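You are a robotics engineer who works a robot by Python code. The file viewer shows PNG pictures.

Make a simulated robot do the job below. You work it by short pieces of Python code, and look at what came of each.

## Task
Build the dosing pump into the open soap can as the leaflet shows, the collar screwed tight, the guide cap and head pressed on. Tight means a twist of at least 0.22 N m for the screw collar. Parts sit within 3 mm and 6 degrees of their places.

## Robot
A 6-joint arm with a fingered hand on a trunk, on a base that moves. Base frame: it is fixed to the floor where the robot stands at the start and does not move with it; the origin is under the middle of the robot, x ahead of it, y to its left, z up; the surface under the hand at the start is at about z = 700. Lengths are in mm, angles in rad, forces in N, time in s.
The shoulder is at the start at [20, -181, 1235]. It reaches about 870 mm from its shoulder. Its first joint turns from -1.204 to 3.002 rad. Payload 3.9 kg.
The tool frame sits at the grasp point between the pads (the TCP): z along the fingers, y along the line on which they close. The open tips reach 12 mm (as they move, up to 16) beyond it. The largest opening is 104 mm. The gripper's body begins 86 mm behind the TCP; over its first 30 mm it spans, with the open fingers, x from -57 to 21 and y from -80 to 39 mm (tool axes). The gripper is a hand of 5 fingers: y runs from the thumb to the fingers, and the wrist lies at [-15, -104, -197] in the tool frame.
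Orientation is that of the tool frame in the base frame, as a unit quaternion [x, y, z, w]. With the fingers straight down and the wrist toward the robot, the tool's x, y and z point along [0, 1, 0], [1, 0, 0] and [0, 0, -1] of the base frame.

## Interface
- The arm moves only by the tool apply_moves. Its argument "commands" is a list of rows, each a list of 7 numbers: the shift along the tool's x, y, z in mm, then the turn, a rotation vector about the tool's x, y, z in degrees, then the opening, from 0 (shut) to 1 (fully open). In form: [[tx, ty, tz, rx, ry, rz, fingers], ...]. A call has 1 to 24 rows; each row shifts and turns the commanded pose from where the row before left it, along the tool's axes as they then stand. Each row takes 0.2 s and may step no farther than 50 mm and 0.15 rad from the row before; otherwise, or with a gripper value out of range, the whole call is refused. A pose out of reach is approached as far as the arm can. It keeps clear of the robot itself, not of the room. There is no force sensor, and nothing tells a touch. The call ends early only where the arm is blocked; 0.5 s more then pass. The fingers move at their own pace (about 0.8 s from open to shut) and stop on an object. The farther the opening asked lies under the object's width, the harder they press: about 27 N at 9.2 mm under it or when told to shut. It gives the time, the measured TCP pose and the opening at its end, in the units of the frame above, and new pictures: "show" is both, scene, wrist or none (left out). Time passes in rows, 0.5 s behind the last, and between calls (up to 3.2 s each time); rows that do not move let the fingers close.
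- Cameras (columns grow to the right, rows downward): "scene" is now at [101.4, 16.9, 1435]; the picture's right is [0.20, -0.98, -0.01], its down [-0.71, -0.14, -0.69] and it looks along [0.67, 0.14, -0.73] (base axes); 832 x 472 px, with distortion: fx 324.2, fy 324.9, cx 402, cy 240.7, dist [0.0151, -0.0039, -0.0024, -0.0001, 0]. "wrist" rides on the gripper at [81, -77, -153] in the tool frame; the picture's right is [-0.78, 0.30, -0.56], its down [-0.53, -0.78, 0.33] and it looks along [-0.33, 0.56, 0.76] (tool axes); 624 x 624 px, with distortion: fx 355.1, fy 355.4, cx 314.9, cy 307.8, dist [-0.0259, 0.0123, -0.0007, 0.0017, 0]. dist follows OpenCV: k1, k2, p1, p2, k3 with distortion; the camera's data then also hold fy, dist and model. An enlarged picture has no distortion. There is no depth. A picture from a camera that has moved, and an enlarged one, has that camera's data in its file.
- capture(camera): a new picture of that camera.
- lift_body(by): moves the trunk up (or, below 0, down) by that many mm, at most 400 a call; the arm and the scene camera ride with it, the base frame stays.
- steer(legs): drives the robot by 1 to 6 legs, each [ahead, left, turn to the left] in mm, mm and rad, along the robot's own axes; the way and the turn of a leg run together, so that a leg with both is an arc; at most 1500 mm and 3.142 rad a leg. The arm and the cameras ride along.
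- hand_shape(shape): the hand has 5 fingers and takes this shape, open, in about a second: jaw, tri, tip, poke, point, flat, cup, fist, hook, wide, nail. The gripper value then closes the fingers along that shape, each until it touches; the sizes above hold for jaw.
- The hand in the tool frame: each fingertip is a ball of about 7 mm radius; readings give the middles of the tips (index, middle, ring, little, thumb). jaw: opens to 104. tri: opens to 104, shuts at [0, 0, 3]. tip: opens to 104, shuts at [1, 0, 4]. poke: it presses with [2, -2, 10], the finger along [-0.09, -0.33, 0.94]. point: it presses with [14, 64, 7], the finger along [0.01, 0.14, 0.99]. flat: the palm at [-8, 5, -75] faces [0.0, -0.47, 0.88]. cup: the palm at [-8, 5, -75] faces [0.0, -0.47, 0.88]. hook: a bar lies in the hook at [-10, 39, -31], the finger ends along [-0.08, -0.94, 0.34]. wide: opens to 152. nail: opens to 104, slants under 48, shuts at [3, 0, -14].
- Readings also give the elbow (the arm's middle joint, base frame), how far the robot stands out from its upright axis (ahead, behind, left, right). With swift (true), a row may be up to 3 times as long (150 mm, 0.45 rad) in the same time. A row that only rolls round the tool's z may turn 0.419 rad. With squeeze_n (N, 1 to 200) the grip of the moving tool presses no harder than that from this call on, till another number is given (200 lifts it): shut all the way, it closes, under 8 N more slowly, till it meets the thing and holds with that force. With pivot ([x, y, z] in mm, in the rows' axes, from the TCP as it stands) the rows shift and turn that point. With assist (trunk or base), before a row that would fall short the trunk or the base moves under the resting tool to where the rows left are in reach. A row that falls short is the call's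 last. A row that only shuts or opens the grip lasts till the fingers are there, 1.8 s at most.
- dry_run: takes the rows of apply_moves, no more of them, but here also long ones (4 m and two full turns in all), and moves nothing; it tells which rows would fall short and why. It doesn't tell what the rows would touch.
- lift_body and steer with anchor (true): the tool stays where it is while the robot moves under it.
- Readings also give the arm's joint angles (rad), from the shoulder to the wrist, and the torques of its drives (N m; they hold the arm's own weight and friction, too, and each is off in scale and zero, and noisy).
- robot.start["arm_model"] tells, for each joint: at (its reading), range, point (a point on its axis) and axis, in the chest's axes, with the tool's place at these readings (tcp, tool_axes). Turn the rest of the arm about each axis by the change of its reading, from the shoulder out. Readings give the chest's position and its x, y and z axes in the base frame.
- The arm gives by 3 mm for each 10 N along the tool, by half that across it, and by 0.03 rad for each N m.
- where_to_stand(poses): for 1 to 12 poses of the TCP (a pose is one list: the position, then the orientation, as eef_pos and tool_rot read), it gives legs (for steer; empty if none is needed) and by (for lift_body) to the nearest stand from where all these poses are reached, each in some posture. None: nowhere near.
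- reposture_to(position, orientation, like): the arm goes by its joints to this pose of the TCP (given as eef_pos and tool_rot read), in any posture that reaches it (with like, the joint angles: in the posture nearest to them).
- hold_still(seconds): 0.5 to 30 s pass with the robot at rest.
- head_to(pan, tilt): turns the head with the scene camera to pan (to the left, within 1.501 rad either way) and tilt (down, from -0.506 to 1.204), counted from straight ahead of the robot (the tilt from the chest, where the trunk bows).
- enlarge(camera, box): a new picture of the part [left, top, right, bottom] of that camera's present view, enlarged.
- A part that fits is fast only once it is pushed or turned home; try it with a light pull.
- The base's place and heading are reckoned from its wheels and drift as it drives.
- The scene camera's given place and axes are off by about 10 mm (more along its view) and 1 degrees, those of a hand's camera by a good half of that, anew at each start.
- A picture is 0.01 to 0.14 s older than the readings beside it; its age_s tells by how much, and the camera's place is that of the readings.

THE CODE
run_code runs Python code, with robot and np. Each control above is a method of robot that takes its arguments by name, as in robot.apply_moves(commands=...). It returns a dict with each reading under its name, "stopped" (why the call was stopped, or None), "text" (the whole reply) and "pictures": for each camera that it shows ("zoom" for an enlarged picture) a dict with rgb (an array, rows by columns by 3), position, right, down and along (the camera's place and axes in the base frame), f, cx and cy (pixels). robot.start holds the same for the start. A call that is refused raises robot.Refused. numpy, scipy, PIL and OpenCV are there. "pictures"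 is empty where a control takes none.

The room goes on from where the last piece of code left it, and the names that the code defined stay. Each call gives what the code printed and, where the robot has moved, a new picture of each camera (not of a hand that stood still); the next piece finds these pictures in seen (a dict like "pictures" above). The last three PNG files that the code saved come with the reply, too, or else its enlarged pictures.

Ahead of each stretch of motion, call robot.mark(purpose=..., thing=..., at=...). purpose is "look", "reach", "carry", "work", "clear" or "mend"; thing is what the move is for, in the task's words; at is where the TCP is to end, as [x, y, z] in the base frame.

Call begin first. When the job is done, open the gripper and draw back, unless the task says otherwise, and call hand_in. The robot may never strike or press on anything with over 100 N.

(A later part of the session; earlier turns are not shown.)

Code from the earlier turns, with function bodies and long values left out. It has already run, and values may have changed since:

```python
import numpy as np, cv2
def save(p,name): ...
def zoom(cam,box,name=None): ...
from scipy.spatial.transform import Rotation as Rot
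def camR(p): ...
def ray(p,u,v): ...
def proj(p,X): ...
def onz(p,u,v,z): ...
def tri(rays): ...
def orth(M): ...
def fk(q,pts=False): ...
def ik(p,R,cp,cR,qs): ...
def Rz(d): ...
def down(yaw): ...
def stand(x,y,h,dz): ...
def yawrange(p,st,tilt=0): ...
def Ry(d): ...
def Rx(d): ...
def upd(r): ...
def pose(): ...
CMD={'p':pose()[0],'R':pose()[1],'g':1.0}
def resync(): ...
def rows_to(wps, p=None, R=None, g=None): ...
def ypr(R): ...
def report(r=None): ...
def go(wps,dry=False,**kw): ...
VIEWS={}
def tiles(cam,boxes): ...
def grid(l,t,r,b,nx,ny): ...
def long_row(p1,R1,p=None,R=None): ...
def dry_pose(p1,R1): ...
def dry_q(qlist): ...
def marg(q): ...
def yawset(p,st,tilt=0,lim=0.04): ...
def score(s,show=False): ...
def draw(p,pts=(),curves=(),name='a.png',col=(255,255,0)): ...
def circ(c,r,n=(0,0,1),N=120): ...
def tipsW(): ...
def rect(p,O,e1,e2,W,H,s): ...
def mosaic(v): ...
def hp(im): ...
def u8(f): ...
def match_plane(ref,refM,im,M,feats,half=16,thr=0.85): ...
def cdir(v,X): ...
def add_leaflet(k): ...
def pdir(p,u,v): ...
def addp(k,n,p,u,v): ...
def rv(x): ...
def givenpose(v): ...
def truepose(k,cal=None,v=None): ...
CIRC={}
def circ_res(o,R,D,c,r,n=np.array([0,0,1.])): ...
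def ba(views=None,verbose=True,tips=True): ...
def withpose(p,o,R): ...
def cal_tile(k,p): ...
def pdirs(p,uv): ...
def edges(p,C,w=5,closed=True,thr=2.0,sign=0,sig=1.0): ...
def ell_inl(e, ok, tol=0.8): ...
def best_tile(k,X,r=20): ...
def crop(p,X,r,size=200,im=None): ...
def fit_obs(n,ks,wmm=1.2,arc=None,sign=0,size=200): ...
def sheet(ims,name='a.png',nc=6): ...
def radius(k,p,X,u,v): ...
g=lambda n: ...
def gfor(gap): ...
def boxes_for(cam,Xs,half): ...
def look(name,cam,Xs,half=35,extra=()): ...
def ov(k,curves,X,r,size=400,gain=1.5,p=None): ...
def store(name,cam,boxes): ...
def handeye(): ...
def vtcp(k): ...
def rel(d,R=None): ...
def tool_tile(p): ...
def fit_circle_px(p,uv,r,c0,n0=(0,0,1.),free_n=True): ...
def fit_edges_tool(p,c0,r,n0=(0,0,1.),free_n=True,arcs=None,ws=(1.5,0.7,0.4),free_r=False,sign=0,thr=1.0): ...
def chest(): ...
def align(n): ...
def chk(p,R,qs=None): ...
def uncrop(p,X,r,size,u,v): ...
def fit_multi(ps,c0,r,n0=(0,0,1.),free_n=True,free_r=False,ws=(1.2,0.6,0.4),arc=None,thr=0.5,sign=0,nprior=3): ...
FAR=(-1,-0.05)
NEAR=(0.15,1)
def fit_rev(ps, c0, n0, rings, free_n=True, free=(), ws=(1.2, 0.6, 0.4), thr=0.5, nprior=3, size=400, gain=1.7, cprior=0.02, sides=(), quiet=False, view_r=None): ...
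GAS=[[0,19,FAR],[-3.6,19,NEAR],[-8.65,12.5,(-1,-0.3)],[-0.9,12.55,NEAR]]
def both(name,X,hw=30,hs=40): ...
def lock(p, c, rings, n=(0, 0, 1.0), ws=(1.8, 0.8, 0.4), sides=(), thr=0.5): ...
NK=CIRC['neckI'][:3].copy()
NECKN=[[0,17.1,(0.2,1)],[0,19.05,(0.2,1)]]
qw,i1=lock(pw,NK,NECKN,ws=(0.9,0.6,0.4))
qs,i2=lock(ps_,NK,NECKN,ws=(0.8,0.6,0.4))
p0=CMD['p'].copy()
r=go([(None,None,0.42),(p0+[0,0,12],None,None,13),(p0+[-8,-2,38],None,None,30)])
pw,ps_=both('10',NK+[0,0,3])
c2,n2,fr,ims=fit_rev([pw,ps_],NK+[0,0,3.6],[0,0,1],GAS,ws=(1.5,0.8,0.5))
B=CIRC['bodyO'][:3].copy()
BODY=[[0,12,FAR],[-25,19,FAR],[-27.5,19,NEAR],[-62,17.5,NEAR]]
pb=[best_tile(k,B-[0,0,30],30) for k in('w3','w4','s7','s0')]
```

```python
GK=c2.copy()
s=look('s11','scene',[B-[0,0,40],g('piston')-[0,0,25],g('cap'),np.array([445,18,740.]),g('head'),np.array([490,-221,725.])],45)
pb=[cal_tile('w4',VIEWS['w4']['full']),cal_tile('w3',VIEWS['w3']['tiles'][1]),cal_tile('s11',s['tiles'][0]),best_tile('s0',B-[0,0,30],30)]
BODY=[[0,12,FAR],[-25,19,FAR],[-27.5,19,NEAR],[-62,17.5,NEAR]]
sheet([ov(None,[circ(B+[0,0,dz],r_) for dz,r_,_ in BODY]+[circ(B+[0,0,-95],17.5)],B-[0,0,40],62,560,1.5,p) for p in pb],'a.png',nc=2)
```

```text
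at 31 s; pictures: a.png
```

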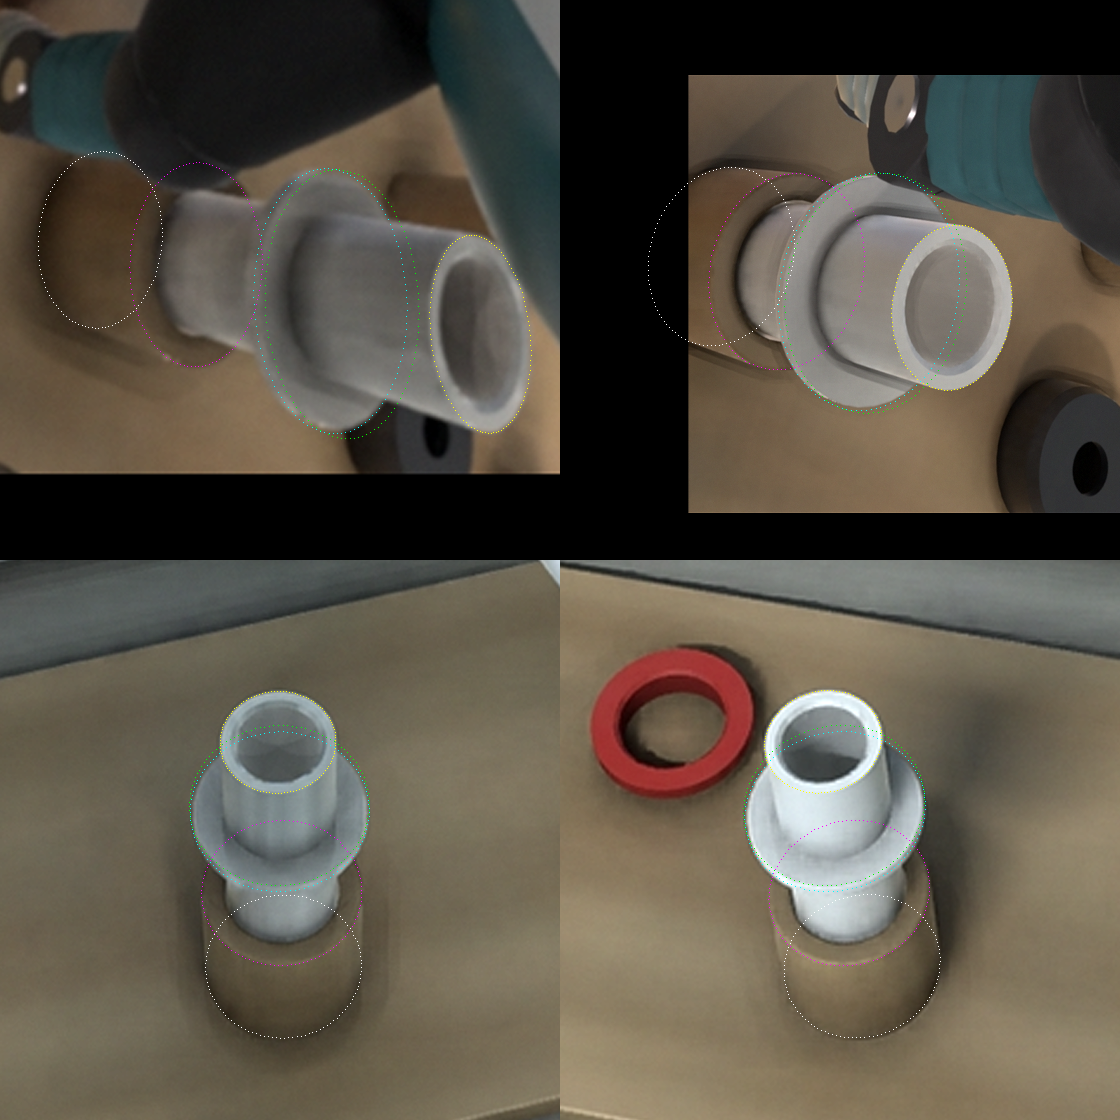

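```python
Rb=down(35)
robot.mark(purpose='reach',thing='white pump body',at=[float(B[0]),float(B[1]),796.])
BIAS=np.array([-0.6,1.8,0.3])
wp=[((545,228,1022),down(50),None,45),((478,192,930),down(38),None,45),(B+[0,0,32]-BIAS,Rb,0.42,40)]
go(wp,dry=True);r=go(wp)
pw,ps_=both('12',B-[0,0,12],32,45)
BODY=[[0,12,FAR],[0,12,NEAR],[-26,18.7,FAR],[-28,18.7,NEAR]]
c,n,fr,ims=fit_rev([pw],B,[0,0,1],BODY,free_n=False,ws=(2,0.8,0.4),sides=[[-22,-3,12]],free=[('r',2,0),('r',2,1),('r',3,0),('r',3,1)],size=600)
p,R=vtcp('w12');print('body top in tool',R.T@(c-p))
sheet(ims+[ov(None,[circ(B,12)],B,45,600,1.5,ps_)],nc=2)
```

```text
9 every row is in reach
fingertips at the last pose, as now bent (base frame): [[473.0, 206.0, 833.0], [483.0, 192.0, 833.0], [463.0, 157.0, 891.0], [469.0, 147.0, 898.0], [430.0, 164.0, 833.0]]
t 34.0 stopped None pos [454.5 184.1 834.9] ypr [34.97  0.41 -0.04] gap 43.5 | meas-cmd [-0.8   4.37 -1.58] [ 0.36  0.2  -0.03]
  q [-0.145, 0.405, 0.0, 1.953, 0.431, -1.126, -0.033] tau [8.2, 7.05, -0.09, 8.97, -0.78, 0.5, -0.07]
fit [454.83 182.37 804.59] n [0.0, 0.0, 1.0] free [-27.31  18.51 -30.17  18.49] rms 0.32 inl 234 / 249
body top in tool [-1.39 -0.41 30.51]
at 34 s; pictures: scene, wrist, a.png
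```

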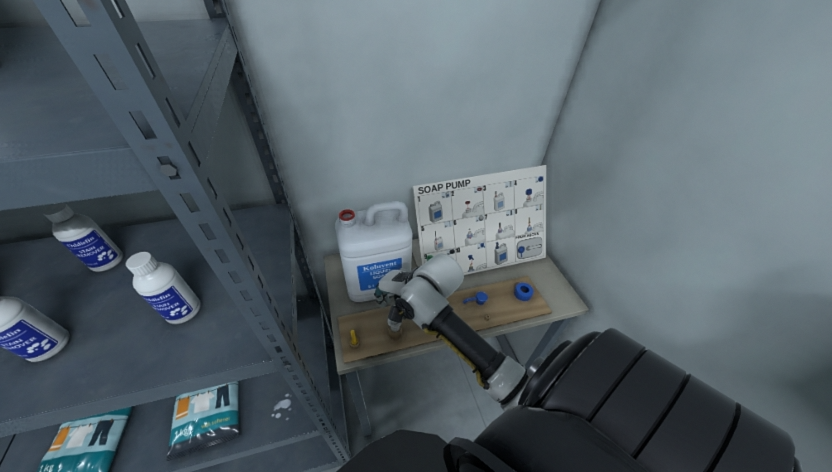

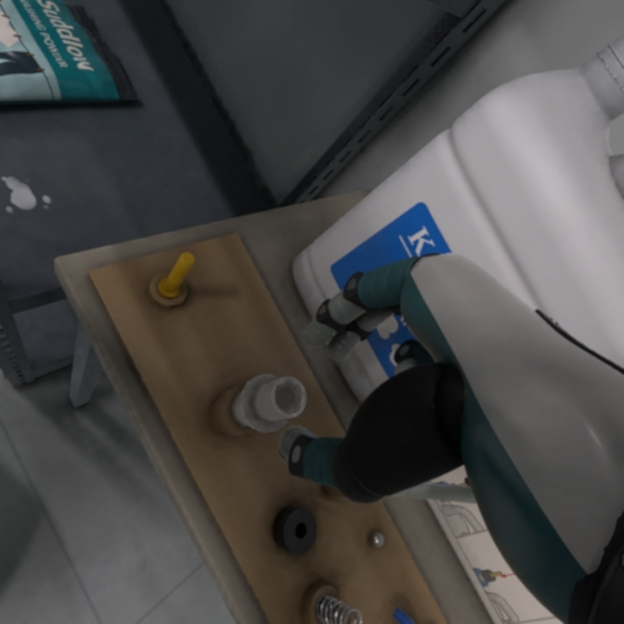

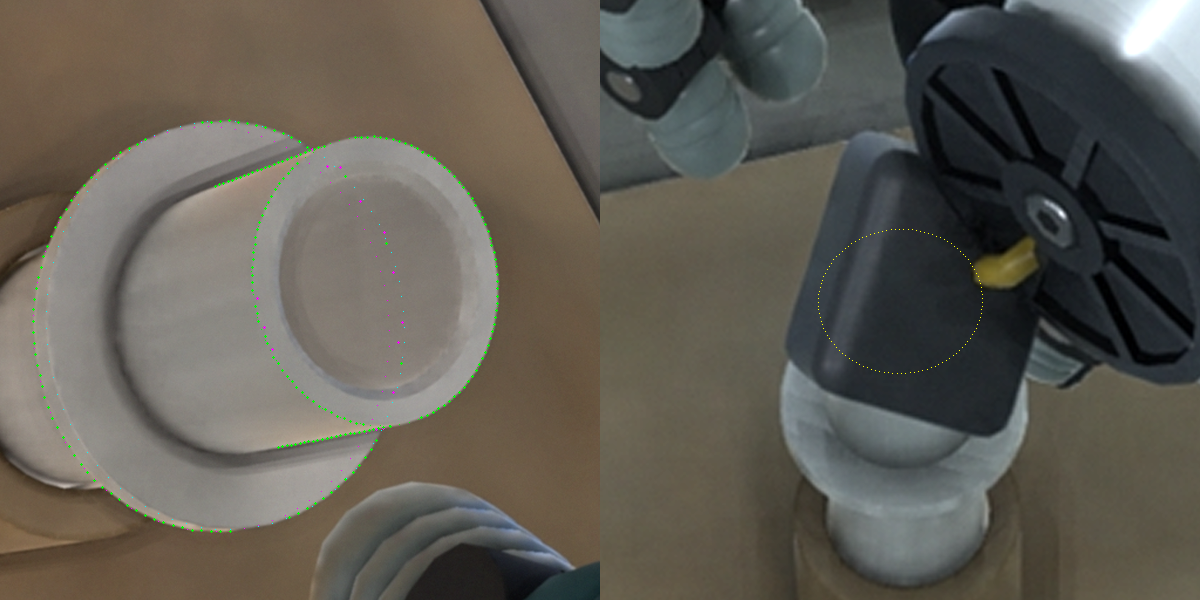

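```python
BODY=[[0,12,FAR],[0,12,NEAR],[-27.3,18.5,FAR],[-30.2,18.5,NEAR]]
d=R.T@(c+[0,0,-13]-p)-[0,-0.3,3.5];print(d)
r=go([(rel([d[0],d[1],d[2]-14]),None,None,27),(rel(d),None,None,14)])
r=go([(None,None,0.0)],squeeze_n=6)
print(r['fingertips'])
v=look('w13','wrist',[B-[0,0,18]],[36]);pt=tool_tile(v['tiles'][0])
c,n,fr,ims=fit_rev([pt],[0,-0.3,-9.5],[0,0,-1],BODY,ws=(2,0.8,0.4),size=600,view_r=36)
sheet(ims,nc=1)
```

```text
[-1.46 -0.11 40.01]
t 34.9 stopped None pos [456.8 181.7 796.1] ypr [34.97  0.46 -0.15] gap 43.5 | meas-cmd [ 0.75  3.22 -0.37] [ 0.46  0.15 -0.03]
  q [-0.136, 0.358, 0.0, 1.829, 0.422, -1.028, -0.106] tau [7.45, 7.92, 0.24, 9.52, -0.78, 0.67, 0.02]
t 36.5 stopped None pos [456.7 181.4 796.4] ypr [34.97  0.46 -0.15] gap 12.6 | meas-cmd [ 0.65  2.92 -0.07] [ 0.46  0.15 -0.03]
  q [-0.138, 0.36, 0.0, 1.831, 0.422, -1.026, -0.105] tau [7.0, 7.36, 0.33, 8.74, -0.75, 0.48, -0.01]
[[9.0, 10.7, 5.1], [-9.2, 11.8, 3.7], [-24.7, -7.0, -57.2], [-36.1, -8.4, -63.1], [-0.3, -20.9, 3.2]]
fit [ 0.8  -0.47 -9.81] n [-0.01, 0.093, -0.996] free [] rms 0.54 inl 66 / 133
at 36 s; pictures: scene, wrist, a.png
```

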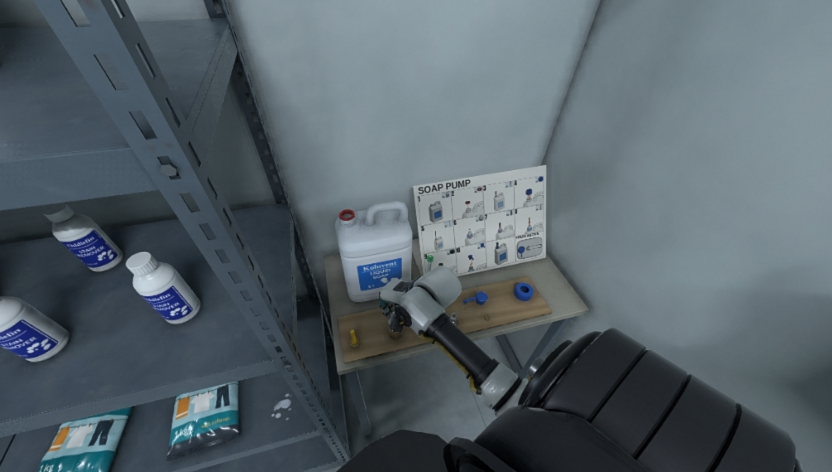

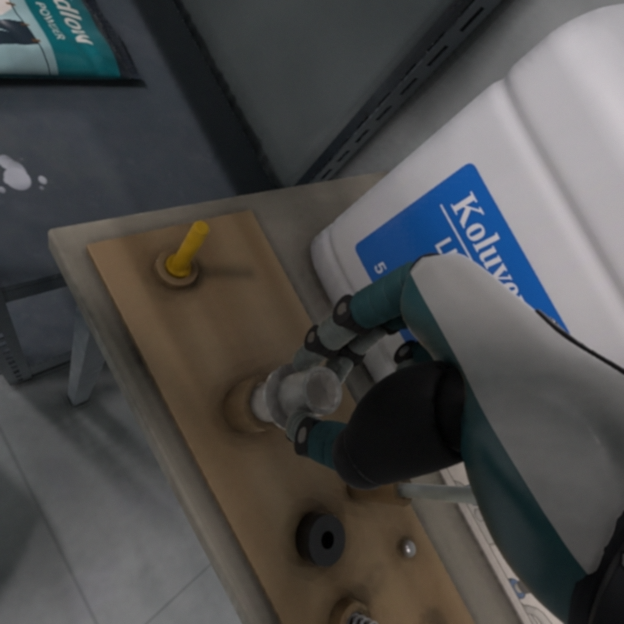

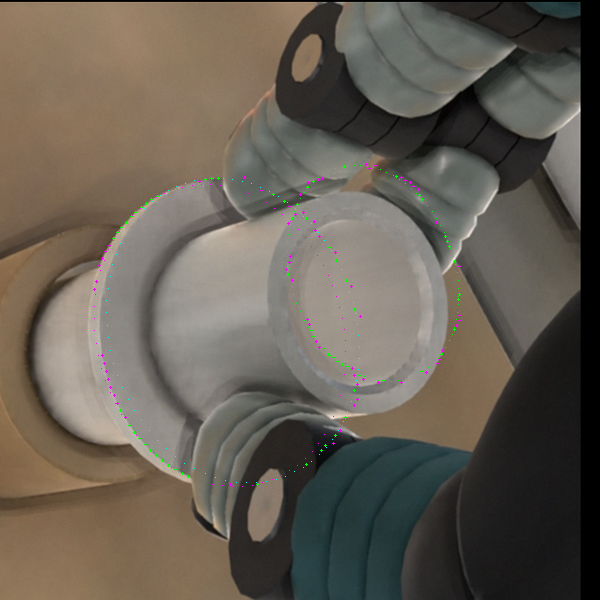

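```python
def guess_on(p,X,r,size,u,v,axis=2,val=None):
    uv=uncrop(p,X,r,size,u,v);o,d=ray(p,*uv);return o+d*(val-o[axis])/d[axis]
zc=np.mean([q[0] for q in BODY])
c0=guess_on(pt,c+zc*n,36,600,358,301,val=-9.5);print(c0)
c,n,fr,ims=fit_rev([pt],c0,[0,-0.03,-1],BODY,ws=(1.2,0.6,0.4),size=600,view_r=36,sides=[[-8,-2,12]],thr=0.3)
sheet(ims,nc=1)
```

```text
[ 1.53 -4.58 -9.5 ]
fit [ 0.97 -4.07 -8.92] n [-0.0, -0.032, -0.999] free [] rms 0.3 inl 207 / 243
at 36 s; pictures: a.png
```

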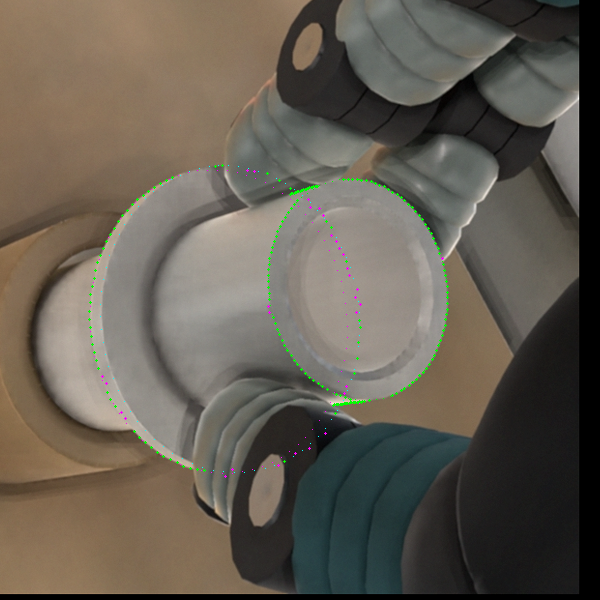

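```python
robot.mark(purpose='carry',thing='white pump body into the neck of the soap can',at=[643,256,1012])
r=go([(rel([-0.5,2.0,-8]),None,None,9),(rel([-0.5,2.0,-45]),None,None,14),(rel([-0.5,2.0,-100]),None,None,30)])
print(r['fingertips'])
p,R=pose()
v=look('w14','wrist',[p+R@[0,-3,30]],[55]);pt=tool_tile(v['tiles'][0])
s=look('s14','scene',[p+R@[0,-3,40]],[55])
c,n,fr,ims=fit_rev([pt],c,n,BODY,ws=(2,1.0,0.4),size=600,view_r=60,sides=[[-8,-2,12],[-80,-50,12]],thr=0.3)
sheet(ims+[ov(None,[circ(p+R@c,12)],p+R@[0,-3,40],60,600,1.5,cal_tile('s14',s['tiles'][0]))],nc=2)
```

```text
t 38.2 stopped None pos [458.2 181.  896.7] ypr [34.97  0.31 -0.1 ] gap 13.4 | meas-cmd [0.23 1.78 0.23] [ 0.31  0.1  -0.03]
  q [-0.124, 0.517, 0.0, 2.103, 0.49, -1.257, 0.087] tau [7.67, 9.05, 0.21, 8.29, -0.76, 0.65, 0.02]
[[9.7, 10.2, 4.9], [-8.2, 10.5, 3.2], [-25.0, -6.6, -63.7], [-36.4, -5.9, -68.2], [-0.3, -20.9, 3.2]]
fit [ 1.85 -3.57 -9.19] n [0.035, -0.005, -0.999] free [] rms 0.38 inl 241 / 268
at 38 s; pictures: scene, wrist, a.png
```

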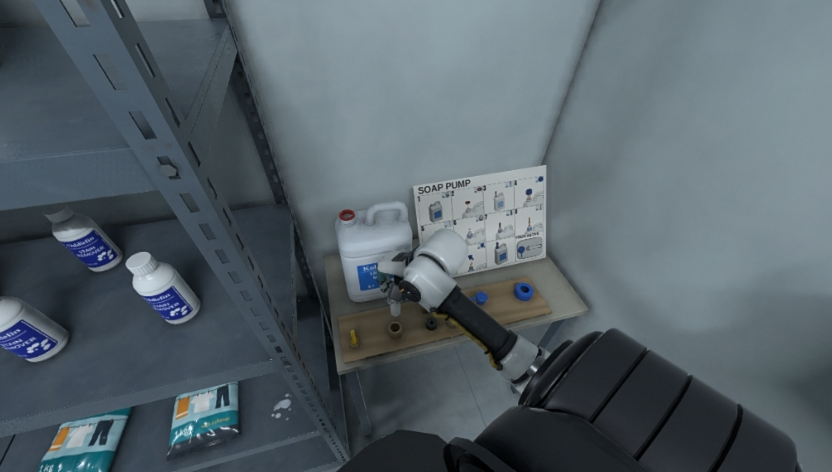

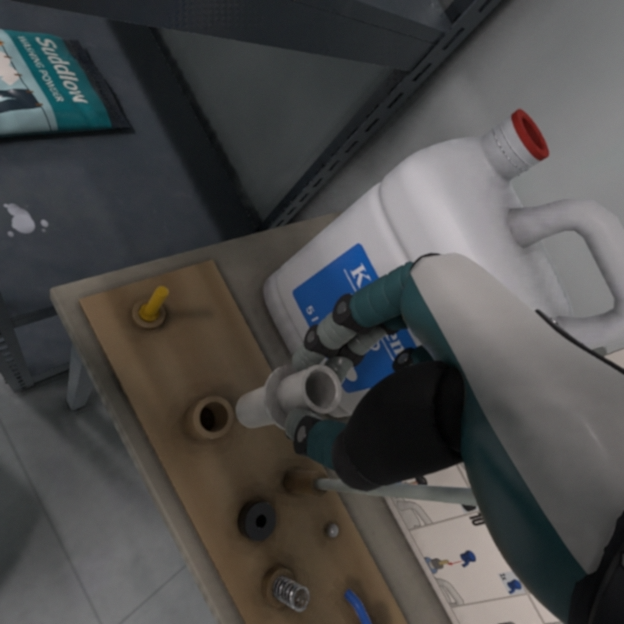

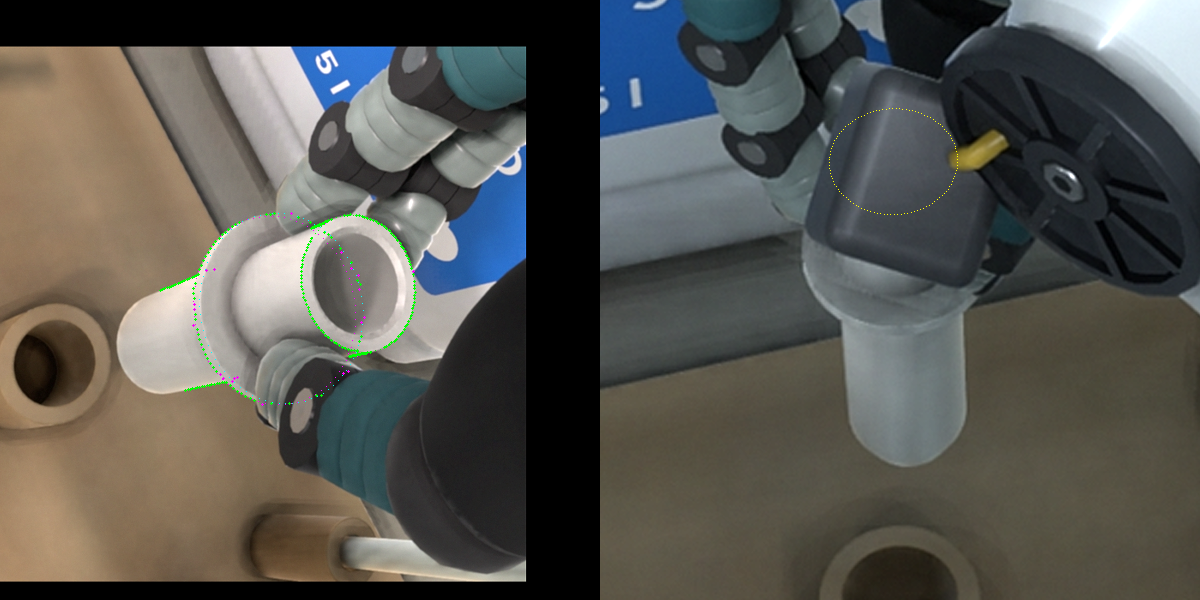

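```python
cb,nb_=c.copy(),n.copy()
Rp=down(70)@align(-nb_)
tgt=np.array([GK[0]+0.5,GK[1],1102.])-Rp@cb-np.array([-0.8,1.5,0])
wp=[((470,188,1000),down(42),None,40),((520,215,1085),down(54),None,40),((590,243,1108),down(64),None,35),(tgt,Rp,None,28)]
go(wp,dry=True);r=go(wp)
print(r['fingertips'])
pw,ps_=both('15',GK+[0,0,62],62,72)
p,R=vtcp('w15')
c,n,fr,ims=fit_rev([pw,ps_],p+R@cb,R@nb_,BODY,ws=(2,1.0,0.5),size=620,view_r=85,sides=[[-8,-2,12],[-80,-52,12]],thr=0.3)
sheet(ims,nc=2);save(ps_,'b.png')
```

```text
12 every row is in reach
fingertips at the last pose, as now bent (base frame): [[640.0, 272.0, 1088.0], [657.0, 266.0, 1089.0], [669.0, 244.0, 1155.0], [679.0, 240.0, 1160.0], [638.0, 239.0, 1090.0]]
t 41.9 stopped None pos [ 646.2  258.3 1092.8] ypr [69.96  1.73  0.07] gap 13.3 | meas-cmd [-0.2   1.09  0.07] [ 0.1  -0.31 -0.04]
  q [0.983, 0.368, 0.0, 1.222, 0.791, -1.784, -0.703] tau [22.86, 5.66, 0.23, 8.51, 0.0, 0.37, 0.0]
[[8.8, 10.8, 4.1], [-9.1, 11.1, 2.5], [-25.2, -4.5, -64.7], [-37.1, -5.6, -69.9], [0.4, -19.9, 2.7]]
fit [ 643.85  255.97 1101.1 ] n [-0.049, 0.011, 0.999] free [] rms 0.53 inl 417 / 503
at 42 s; pictures: scene, wrist, a.png, b.png
```

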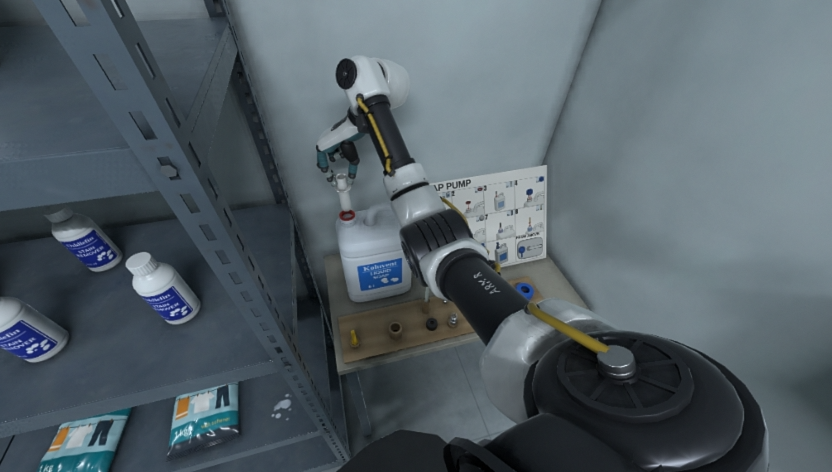

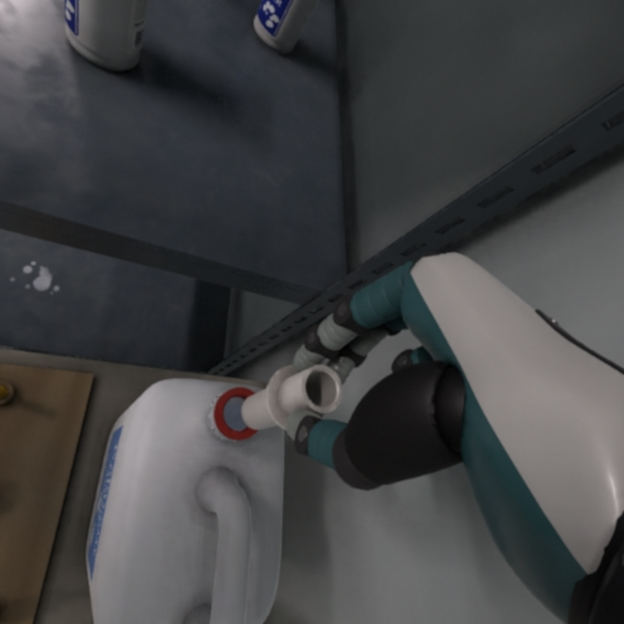

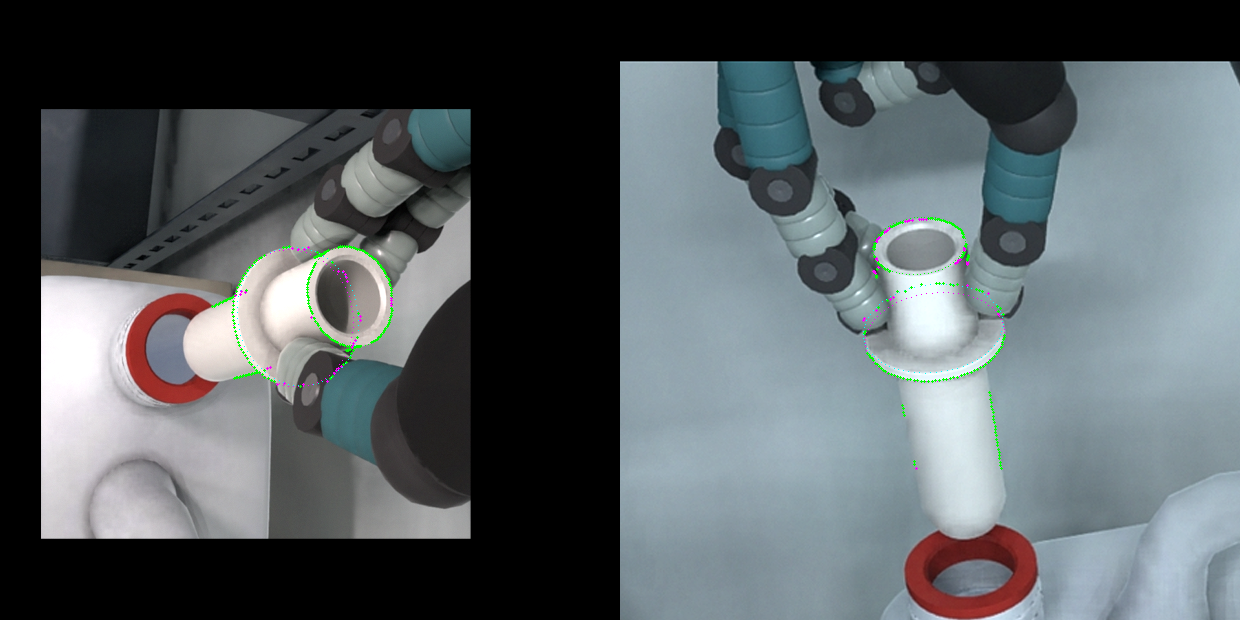

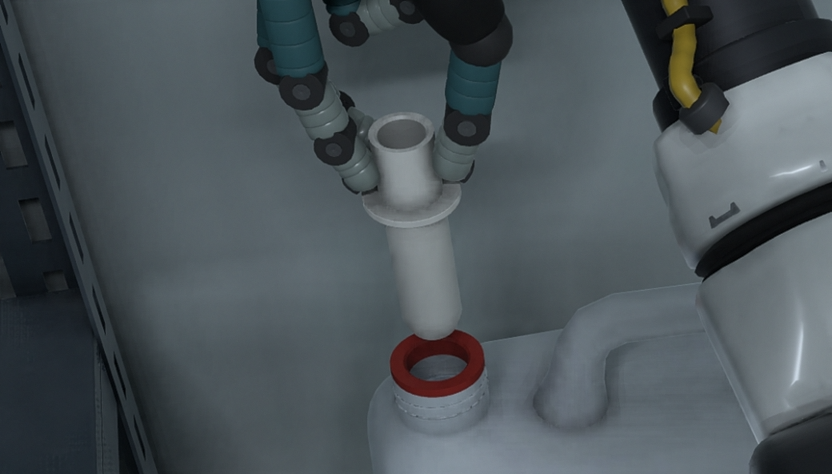

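```python
def more(k,Xs,half):
    cam=VIEWS[k]['cam'];ts=tiles(cam,boxes_for(cam,Xs,half));VIEWS[k]['tiles']+=ts;return [cal_tile(k,t) for t in ts]
def shifted(ps,d): return [dict(p,position=p['position']+d) for p in ps]
wt=more('w15',[c-15*n,GK+[0,0,20]],[32,36]);st_=more('s15',[c-25*n,GK+[0,0,25]],40)
qw,i1=lock(wt[1],GK,GAS,ws=(1.5,0.7,0.4));qs,i2=lock(st_[1],GK,GAS,ws=(1.2,0.7,0.4))
wt=shifted(wt,qw['position']-wt[1]['position']);st_=shifted(st_,qs['position']-st_[1]['position'])
for ps in ([wt[0]],[st_[0]],[wt[0],st_[0]]):
    c1,n1,fr,ims=fit_rev(ps,c,n,BODY,ws=(1.0,0.5,0.3),size=600,view_r=50,sides=[[-8,-2,12],[-82,-55,11.9]],free=[('s',1,2)],thr=0.25)
    print(' tip',c1-95*n1-GK)
sheet(ims,nc=2)
```

```text
lock shift [-0.53  0.03 -0.52]
lock shift [-0.47  0.09  0.28]
fit [ 643.15  255.9  1100.93] n [-0.051, 0.01, 0.999] free [12.05] rms 0.36 inl 247 / 278
 tip [ 5.53 -0.93 14.54]
fit [ 648.86  255.72 1097.06] n [-0.055, 0.014, 0.998] free [11.87] rms 0.36 inl 198 / 224
 tip [11.65 -1.51 10.7 ]
fit [ 643.09  255.87 1101.05] n [-0.051, 0.01, 0.999] free [12.04] rms 0.45 inl 430 / 498
 tip [ 5.45 -0.97 14.66]
at 42 s; pictures: a.png
```

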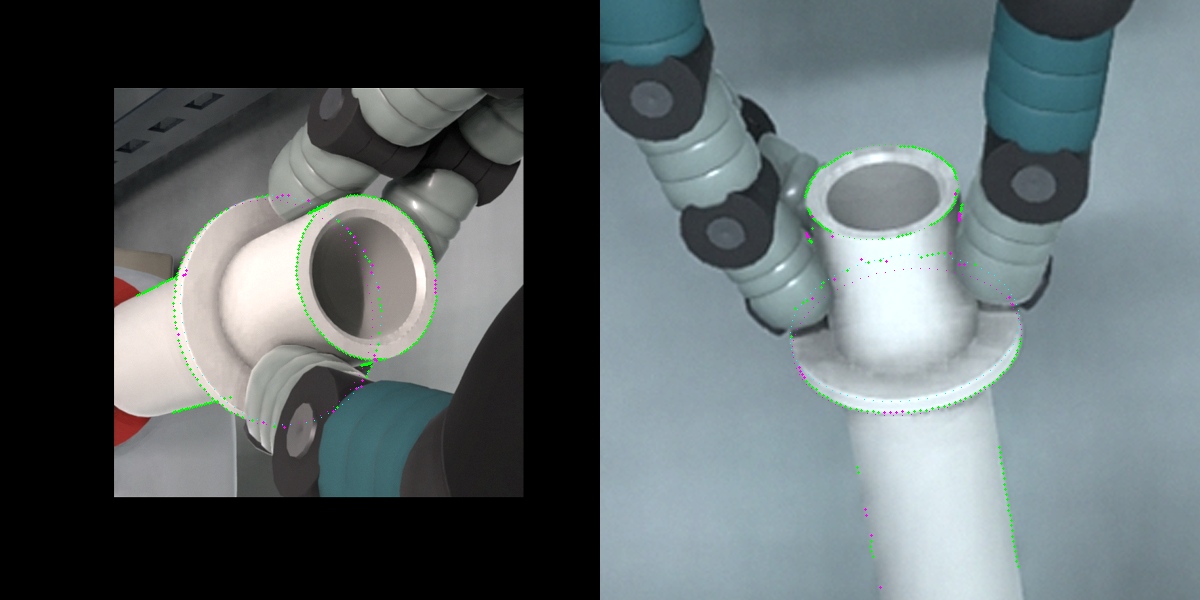

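```python
def retarget(c,n,c_new,n_new=(0,0,1.)):
    # commanded pose that takes the held thing from (c,n) to (c_new,n_new)
    n=np.array(n,float);n_new=np.array(n_new,float);n_new/=np.linalg.norm(n_new)
    a=np.cross(n,n_new);s=np.linalg.norm(a);Q=Rot.from_rotvec(a/s*np.arctan2(s,n@n_new)).as_matrix() if s>1e-9 else np.eye(3)
    p,_=pose();return CMD['p']+(np.array(c_new)+Q@(p-c)-p),Q@CMD['R']
p1,R1=retarget(c1,n1,GK+[0,0,96])
r=go([(p1+[0,0,7],R1,None,8),(p1,R1,None,8)],squeeze_n=4)
pw,ps_=both('16',GK+[0,0,72],42,45)
wt=more('w16',[GK+[0,0,5]],[30]);st_=more('s16',[GK+[0,0,15]],40)
qw,i1=lock(wt[0],GK,GAS,ws=(1.5,0.7,0.4));qs,i2=lock(st_[0],GK,GAS,ws=(1.2,0.7,0.4))
pw=shifted([pw],qw['position']-wt[0]['position'])[0];ps_=shifted([ps_],qs['position']-st_[0]['position'])[0]
c1,n1,fr,ims=fit_rev([pw,ps_],GK+[0,0,97],[0,0,1],BODY,ws=(2,1.0,0.5,0.3),size=500,view_r=50,sides=[[-8,-2,12],[-82,-55,12]],thr=0.25)
print('top',c1-GK,' tip',c1-95*n1-GK)
sheet(ims,nc=2);save(st_[0],'b.png')
```

```text
t 42.7 stopped None pos [ 645.  259. 1078.] ypr [69.81  4.93  0.41] gap 11.2 | meas-cmd [-0.35  1.66 -1.07] [ 0.32 -0.1  -0.18]
  q [0.997, 0.367, 0.0, 1.145, 0.806, -1.777, -0.714] tau [23.36, 4.94, 0.11, 7.95, -0.11, 0.45, -0.04]
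lock shift [-0.09 -0.62  0.91]
lock shift [-0.71  0.05  0.65]
fit [ 643.4   255.44 1087.12] n [0.042, -0.028, 0.999] free [] rms 0.47 inl 436 / 470
top [ 0.94 -0.48 95.61]  tip [-3.01  2.2   0.73]
at 43 s; pictures: scene, wrist, a.png, b.png
```

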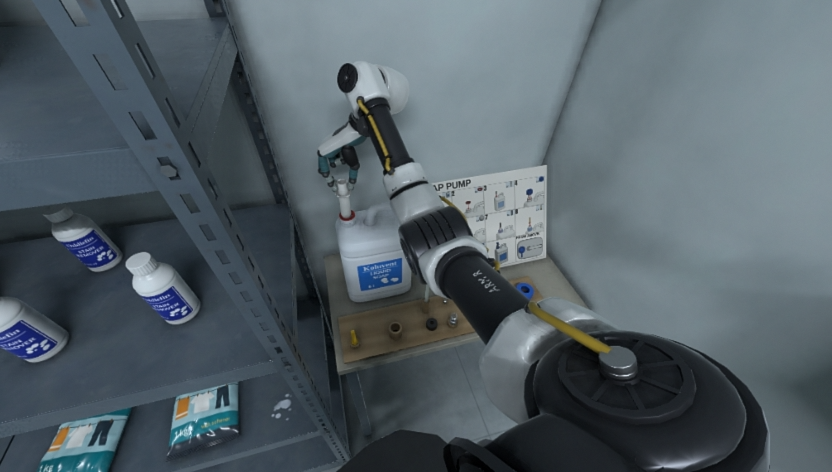

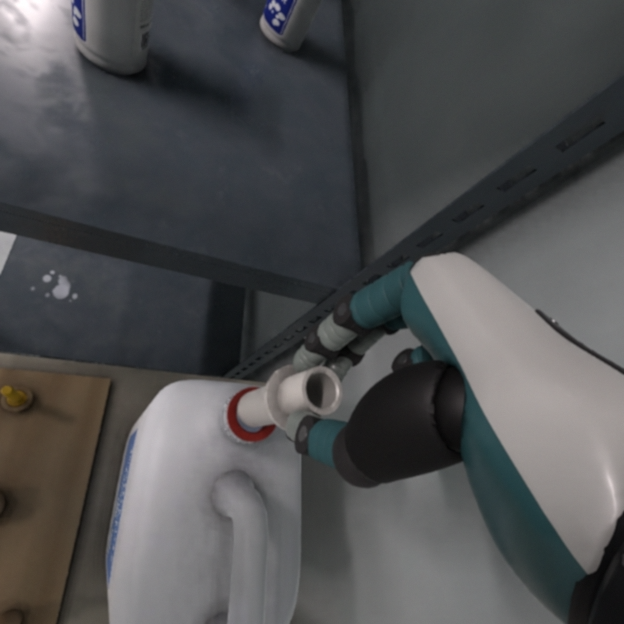

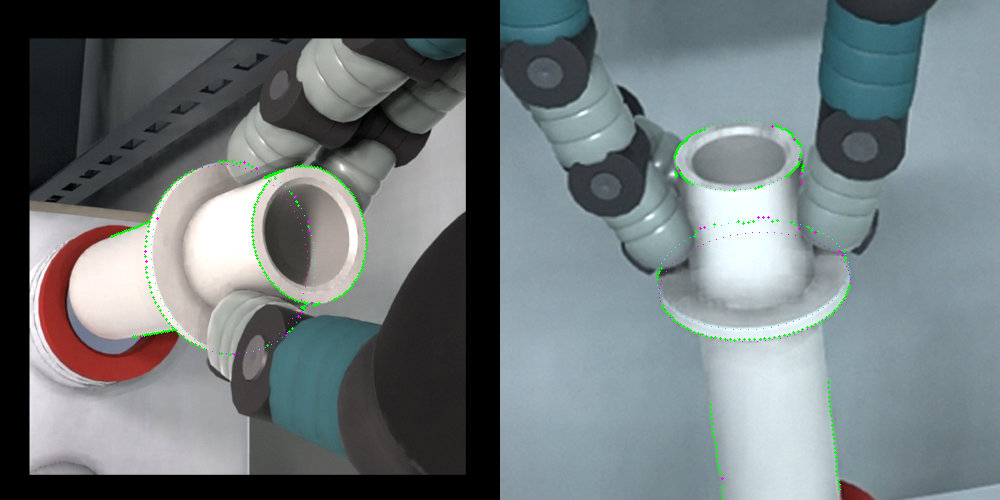

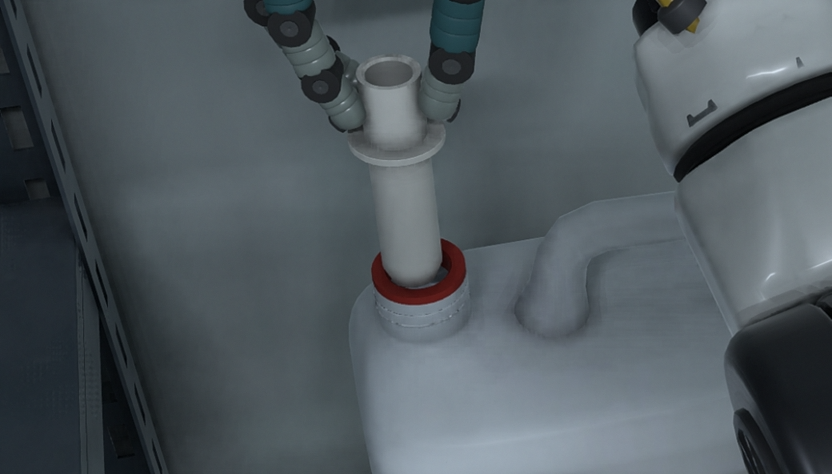

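```python
p1,R1=retarget(c1,n1,GK+[0,0,93],0.25*n1+[0,0,0.75])
r=go([(p1,R1,None,8),(p1+[0,0,-24],None,None,6)])
pw,ps_=both('17',GK+[0,0,38],42,45)
c1,n1,fr,ims=fit_rev([pw,ps_],GK+[0,0,69],[0,0,1],BODY,ws=(2,1.0,0.5,0.3),size=500,view_r=55,sides=[[-8,-2,12]],thr=0.25)
print('top',c1-GK,' at gasket',c1-69*n1-GK)
sheet(ims,nc=2);save(ps_,'b.png')
```

```text
t 44.5 stopped None pos [ 642.6  257.9 1054.2] ypr [69.8   2.93  1.22] gap 12.7 | meas-cmd [-2.09  0.27  1.75] [ 0.08  0.09 -0.13]
  q [0.937, 0.358, 0.0, 1.178, 0.777, -1.735, -0.74] tau [23.22, 5.53, -0.09, 8.62, -0.1, 0.27, -0.06]
fit [ 641.5   255.01 1062.2 ] n [-0.005, 0.004, 1.0] free [] rms 0.45 inl 346 / 396
top [-0.96 -0.91 70.69]  at gasket [-0.6  -1.16  1.69]
at 45 s; pictures: scene, wrist, a.png, b.png
```

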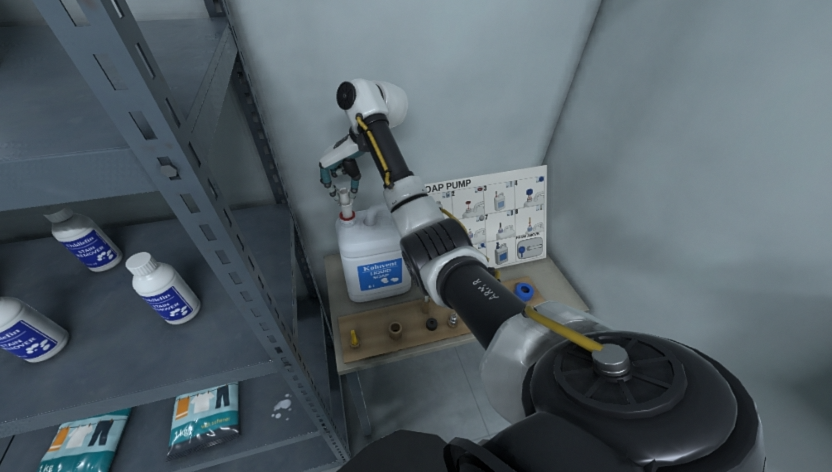

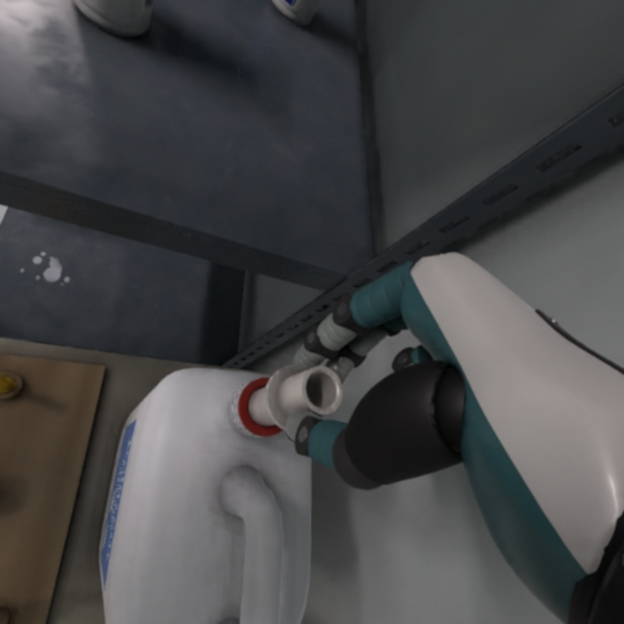

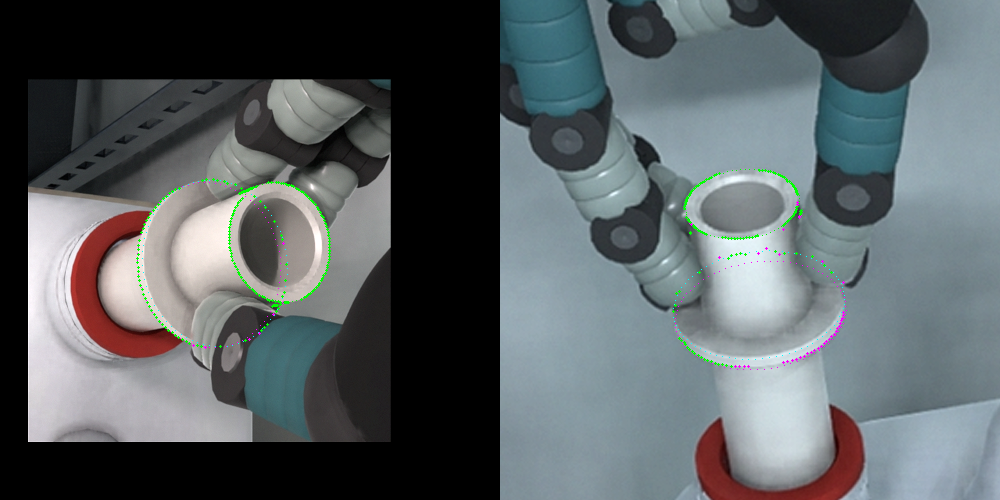

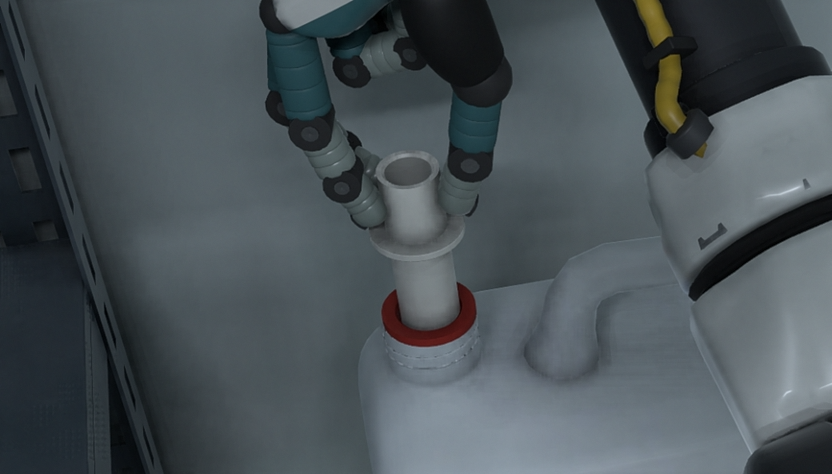

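```python
p0=CMD['p'].copy()
r=go([(p0+[1.2,0.8,-12],None,None,12),(p0+[1.2,0.8,-33],None,None,11),(p0+[1.2,0.8,-40.8],None,None,5)])
pw,ps_=both('18',GK+[0,0,14],36,40)
c1,n1,fr,ims=fit_rev([pw,ps_],GK+[0,0,30.2],[0,0,1],BODY,ws=(2,1.0,0.5,0.3),size=560,view_r=40,sides=[[-8,-2,12]],thr=0.25)
print('top',c1-GK)
sheet(ims,nc=2)
```

```text
t 46.2 stopped None pos [ 644.9  260.5 1012.7] ypr [69.8   2.93  1.22] gap 12.8 | meas-cmd [-0.99  2.07  1.05] [ 0.08  0.09 -0.13]
  q [0.894, 0.346, 0.0, 1.124, 0.764, -1.653, -0.792] tau [22.56, 6.13, 0.13, 8.19, -0.19, 0.44, -0.05]
fit [ 645.22  256.73 1020.53] n [0.081, -0.043, 0.996] free [] rms 0.54 inl 257 / 339
top [ 2.77  0.81 29.02]
at 46 s; pictures: scene, wrist, a.png
```

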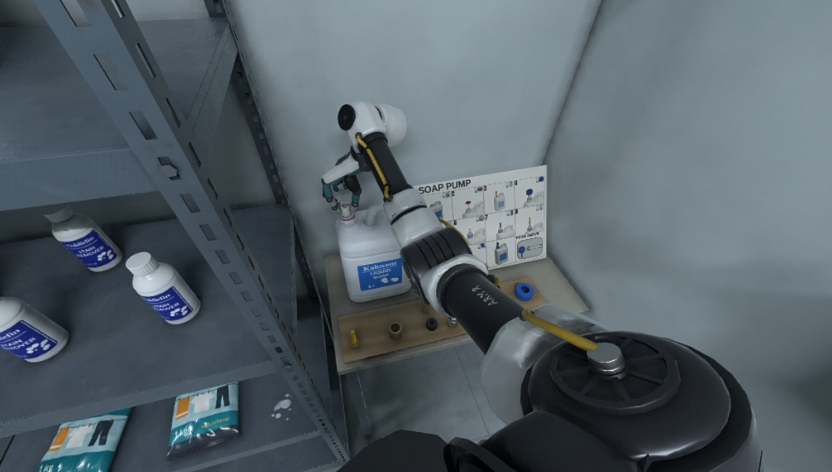

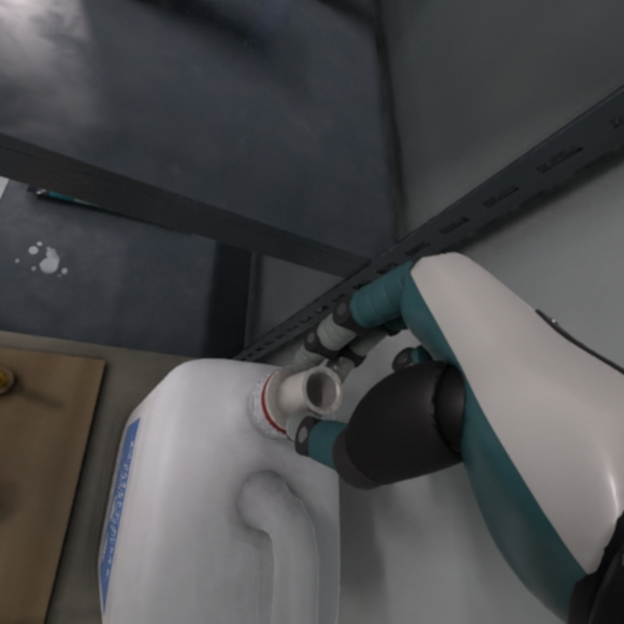

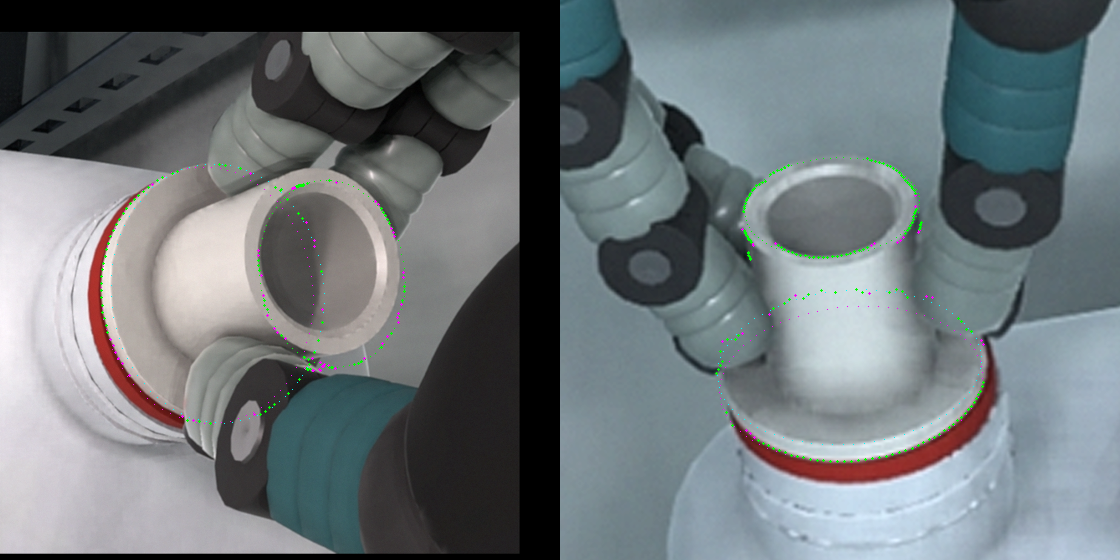

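```python
p0=CMD['p'].copy()
robot.mark(purpose='clear',thing='white pump body',at=[float(p0[0]),float(p0[1]),1055.])
r=go([(None,None,0.40),(p0+[0,0,22],None,None,22),(p0+[-10,-4,48],down(68),None,30)])
pw,ps_=both('19',GK+[0,0,12],34,40)
def fit_each(pw,ps_,c0,n0,rings,**kw):
    # fit in the wrist picture alone first, so a small camera shift cannot mislead the joint fit
    c,n,_,i1=fit_rev([pw],c0,n0,rings,**kw);c2,n2,_,i2=fit_rev([ps_],c0,n0,rings,**{**kw,'cprior':0.6});return c,n,c2,n2,i1+i2
c1,n1,c2,n2,ims=fit_each(pw,ps_,GK+[0,0,30.2],[0,0,1],BODY+[[-33.8,19,(0.3,1)]],ws=(1.2,0.6,0.3),size=500,view_r=40,sides=[[-18,-2,12]],thr=0.25)
print(c1-GK,c2-GK)
sheet(ims,nc=2)
CL=np.array([490,-221,727.])
pc=[best_tile(k,CL,25) for k in('w0','w1','s11')]
sheet([ov(None,[circ(CL,23),circ(CL,12.5)],CL,42,420,2,p) for p in pc],'b.png',nc=3)
```

```text
t 48.3 stopped None pos [ 635.8  256.7 1060.4] ypr [68.1  0.   0. ] gap 41.4 | meas-cmd [-0.09  2.27  0.75] [0.  0.  0.1]
  q [0.859, 0.374, 0.0, 1.337, 0.782, -1.726, -0.672] tau [22.44, 5.28, 0.09, 8.29, -0.03, 0.32, 0.03]
fit [ 642.65  256.49 1018.56] n [-0.024, 0.005, 1.0] free [] rms 0.58 inl 126 / 204
fit [ 645.69  257.   1019.69] n [-0.004, -0.0, 1.0] free [] rms 0.35 inl 246 / 262
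[ 0.19  0.57 27.05] [ 3.23  1.08 28.17]
at 48 s; pictures: scene, wrist, a.png, b.png
```

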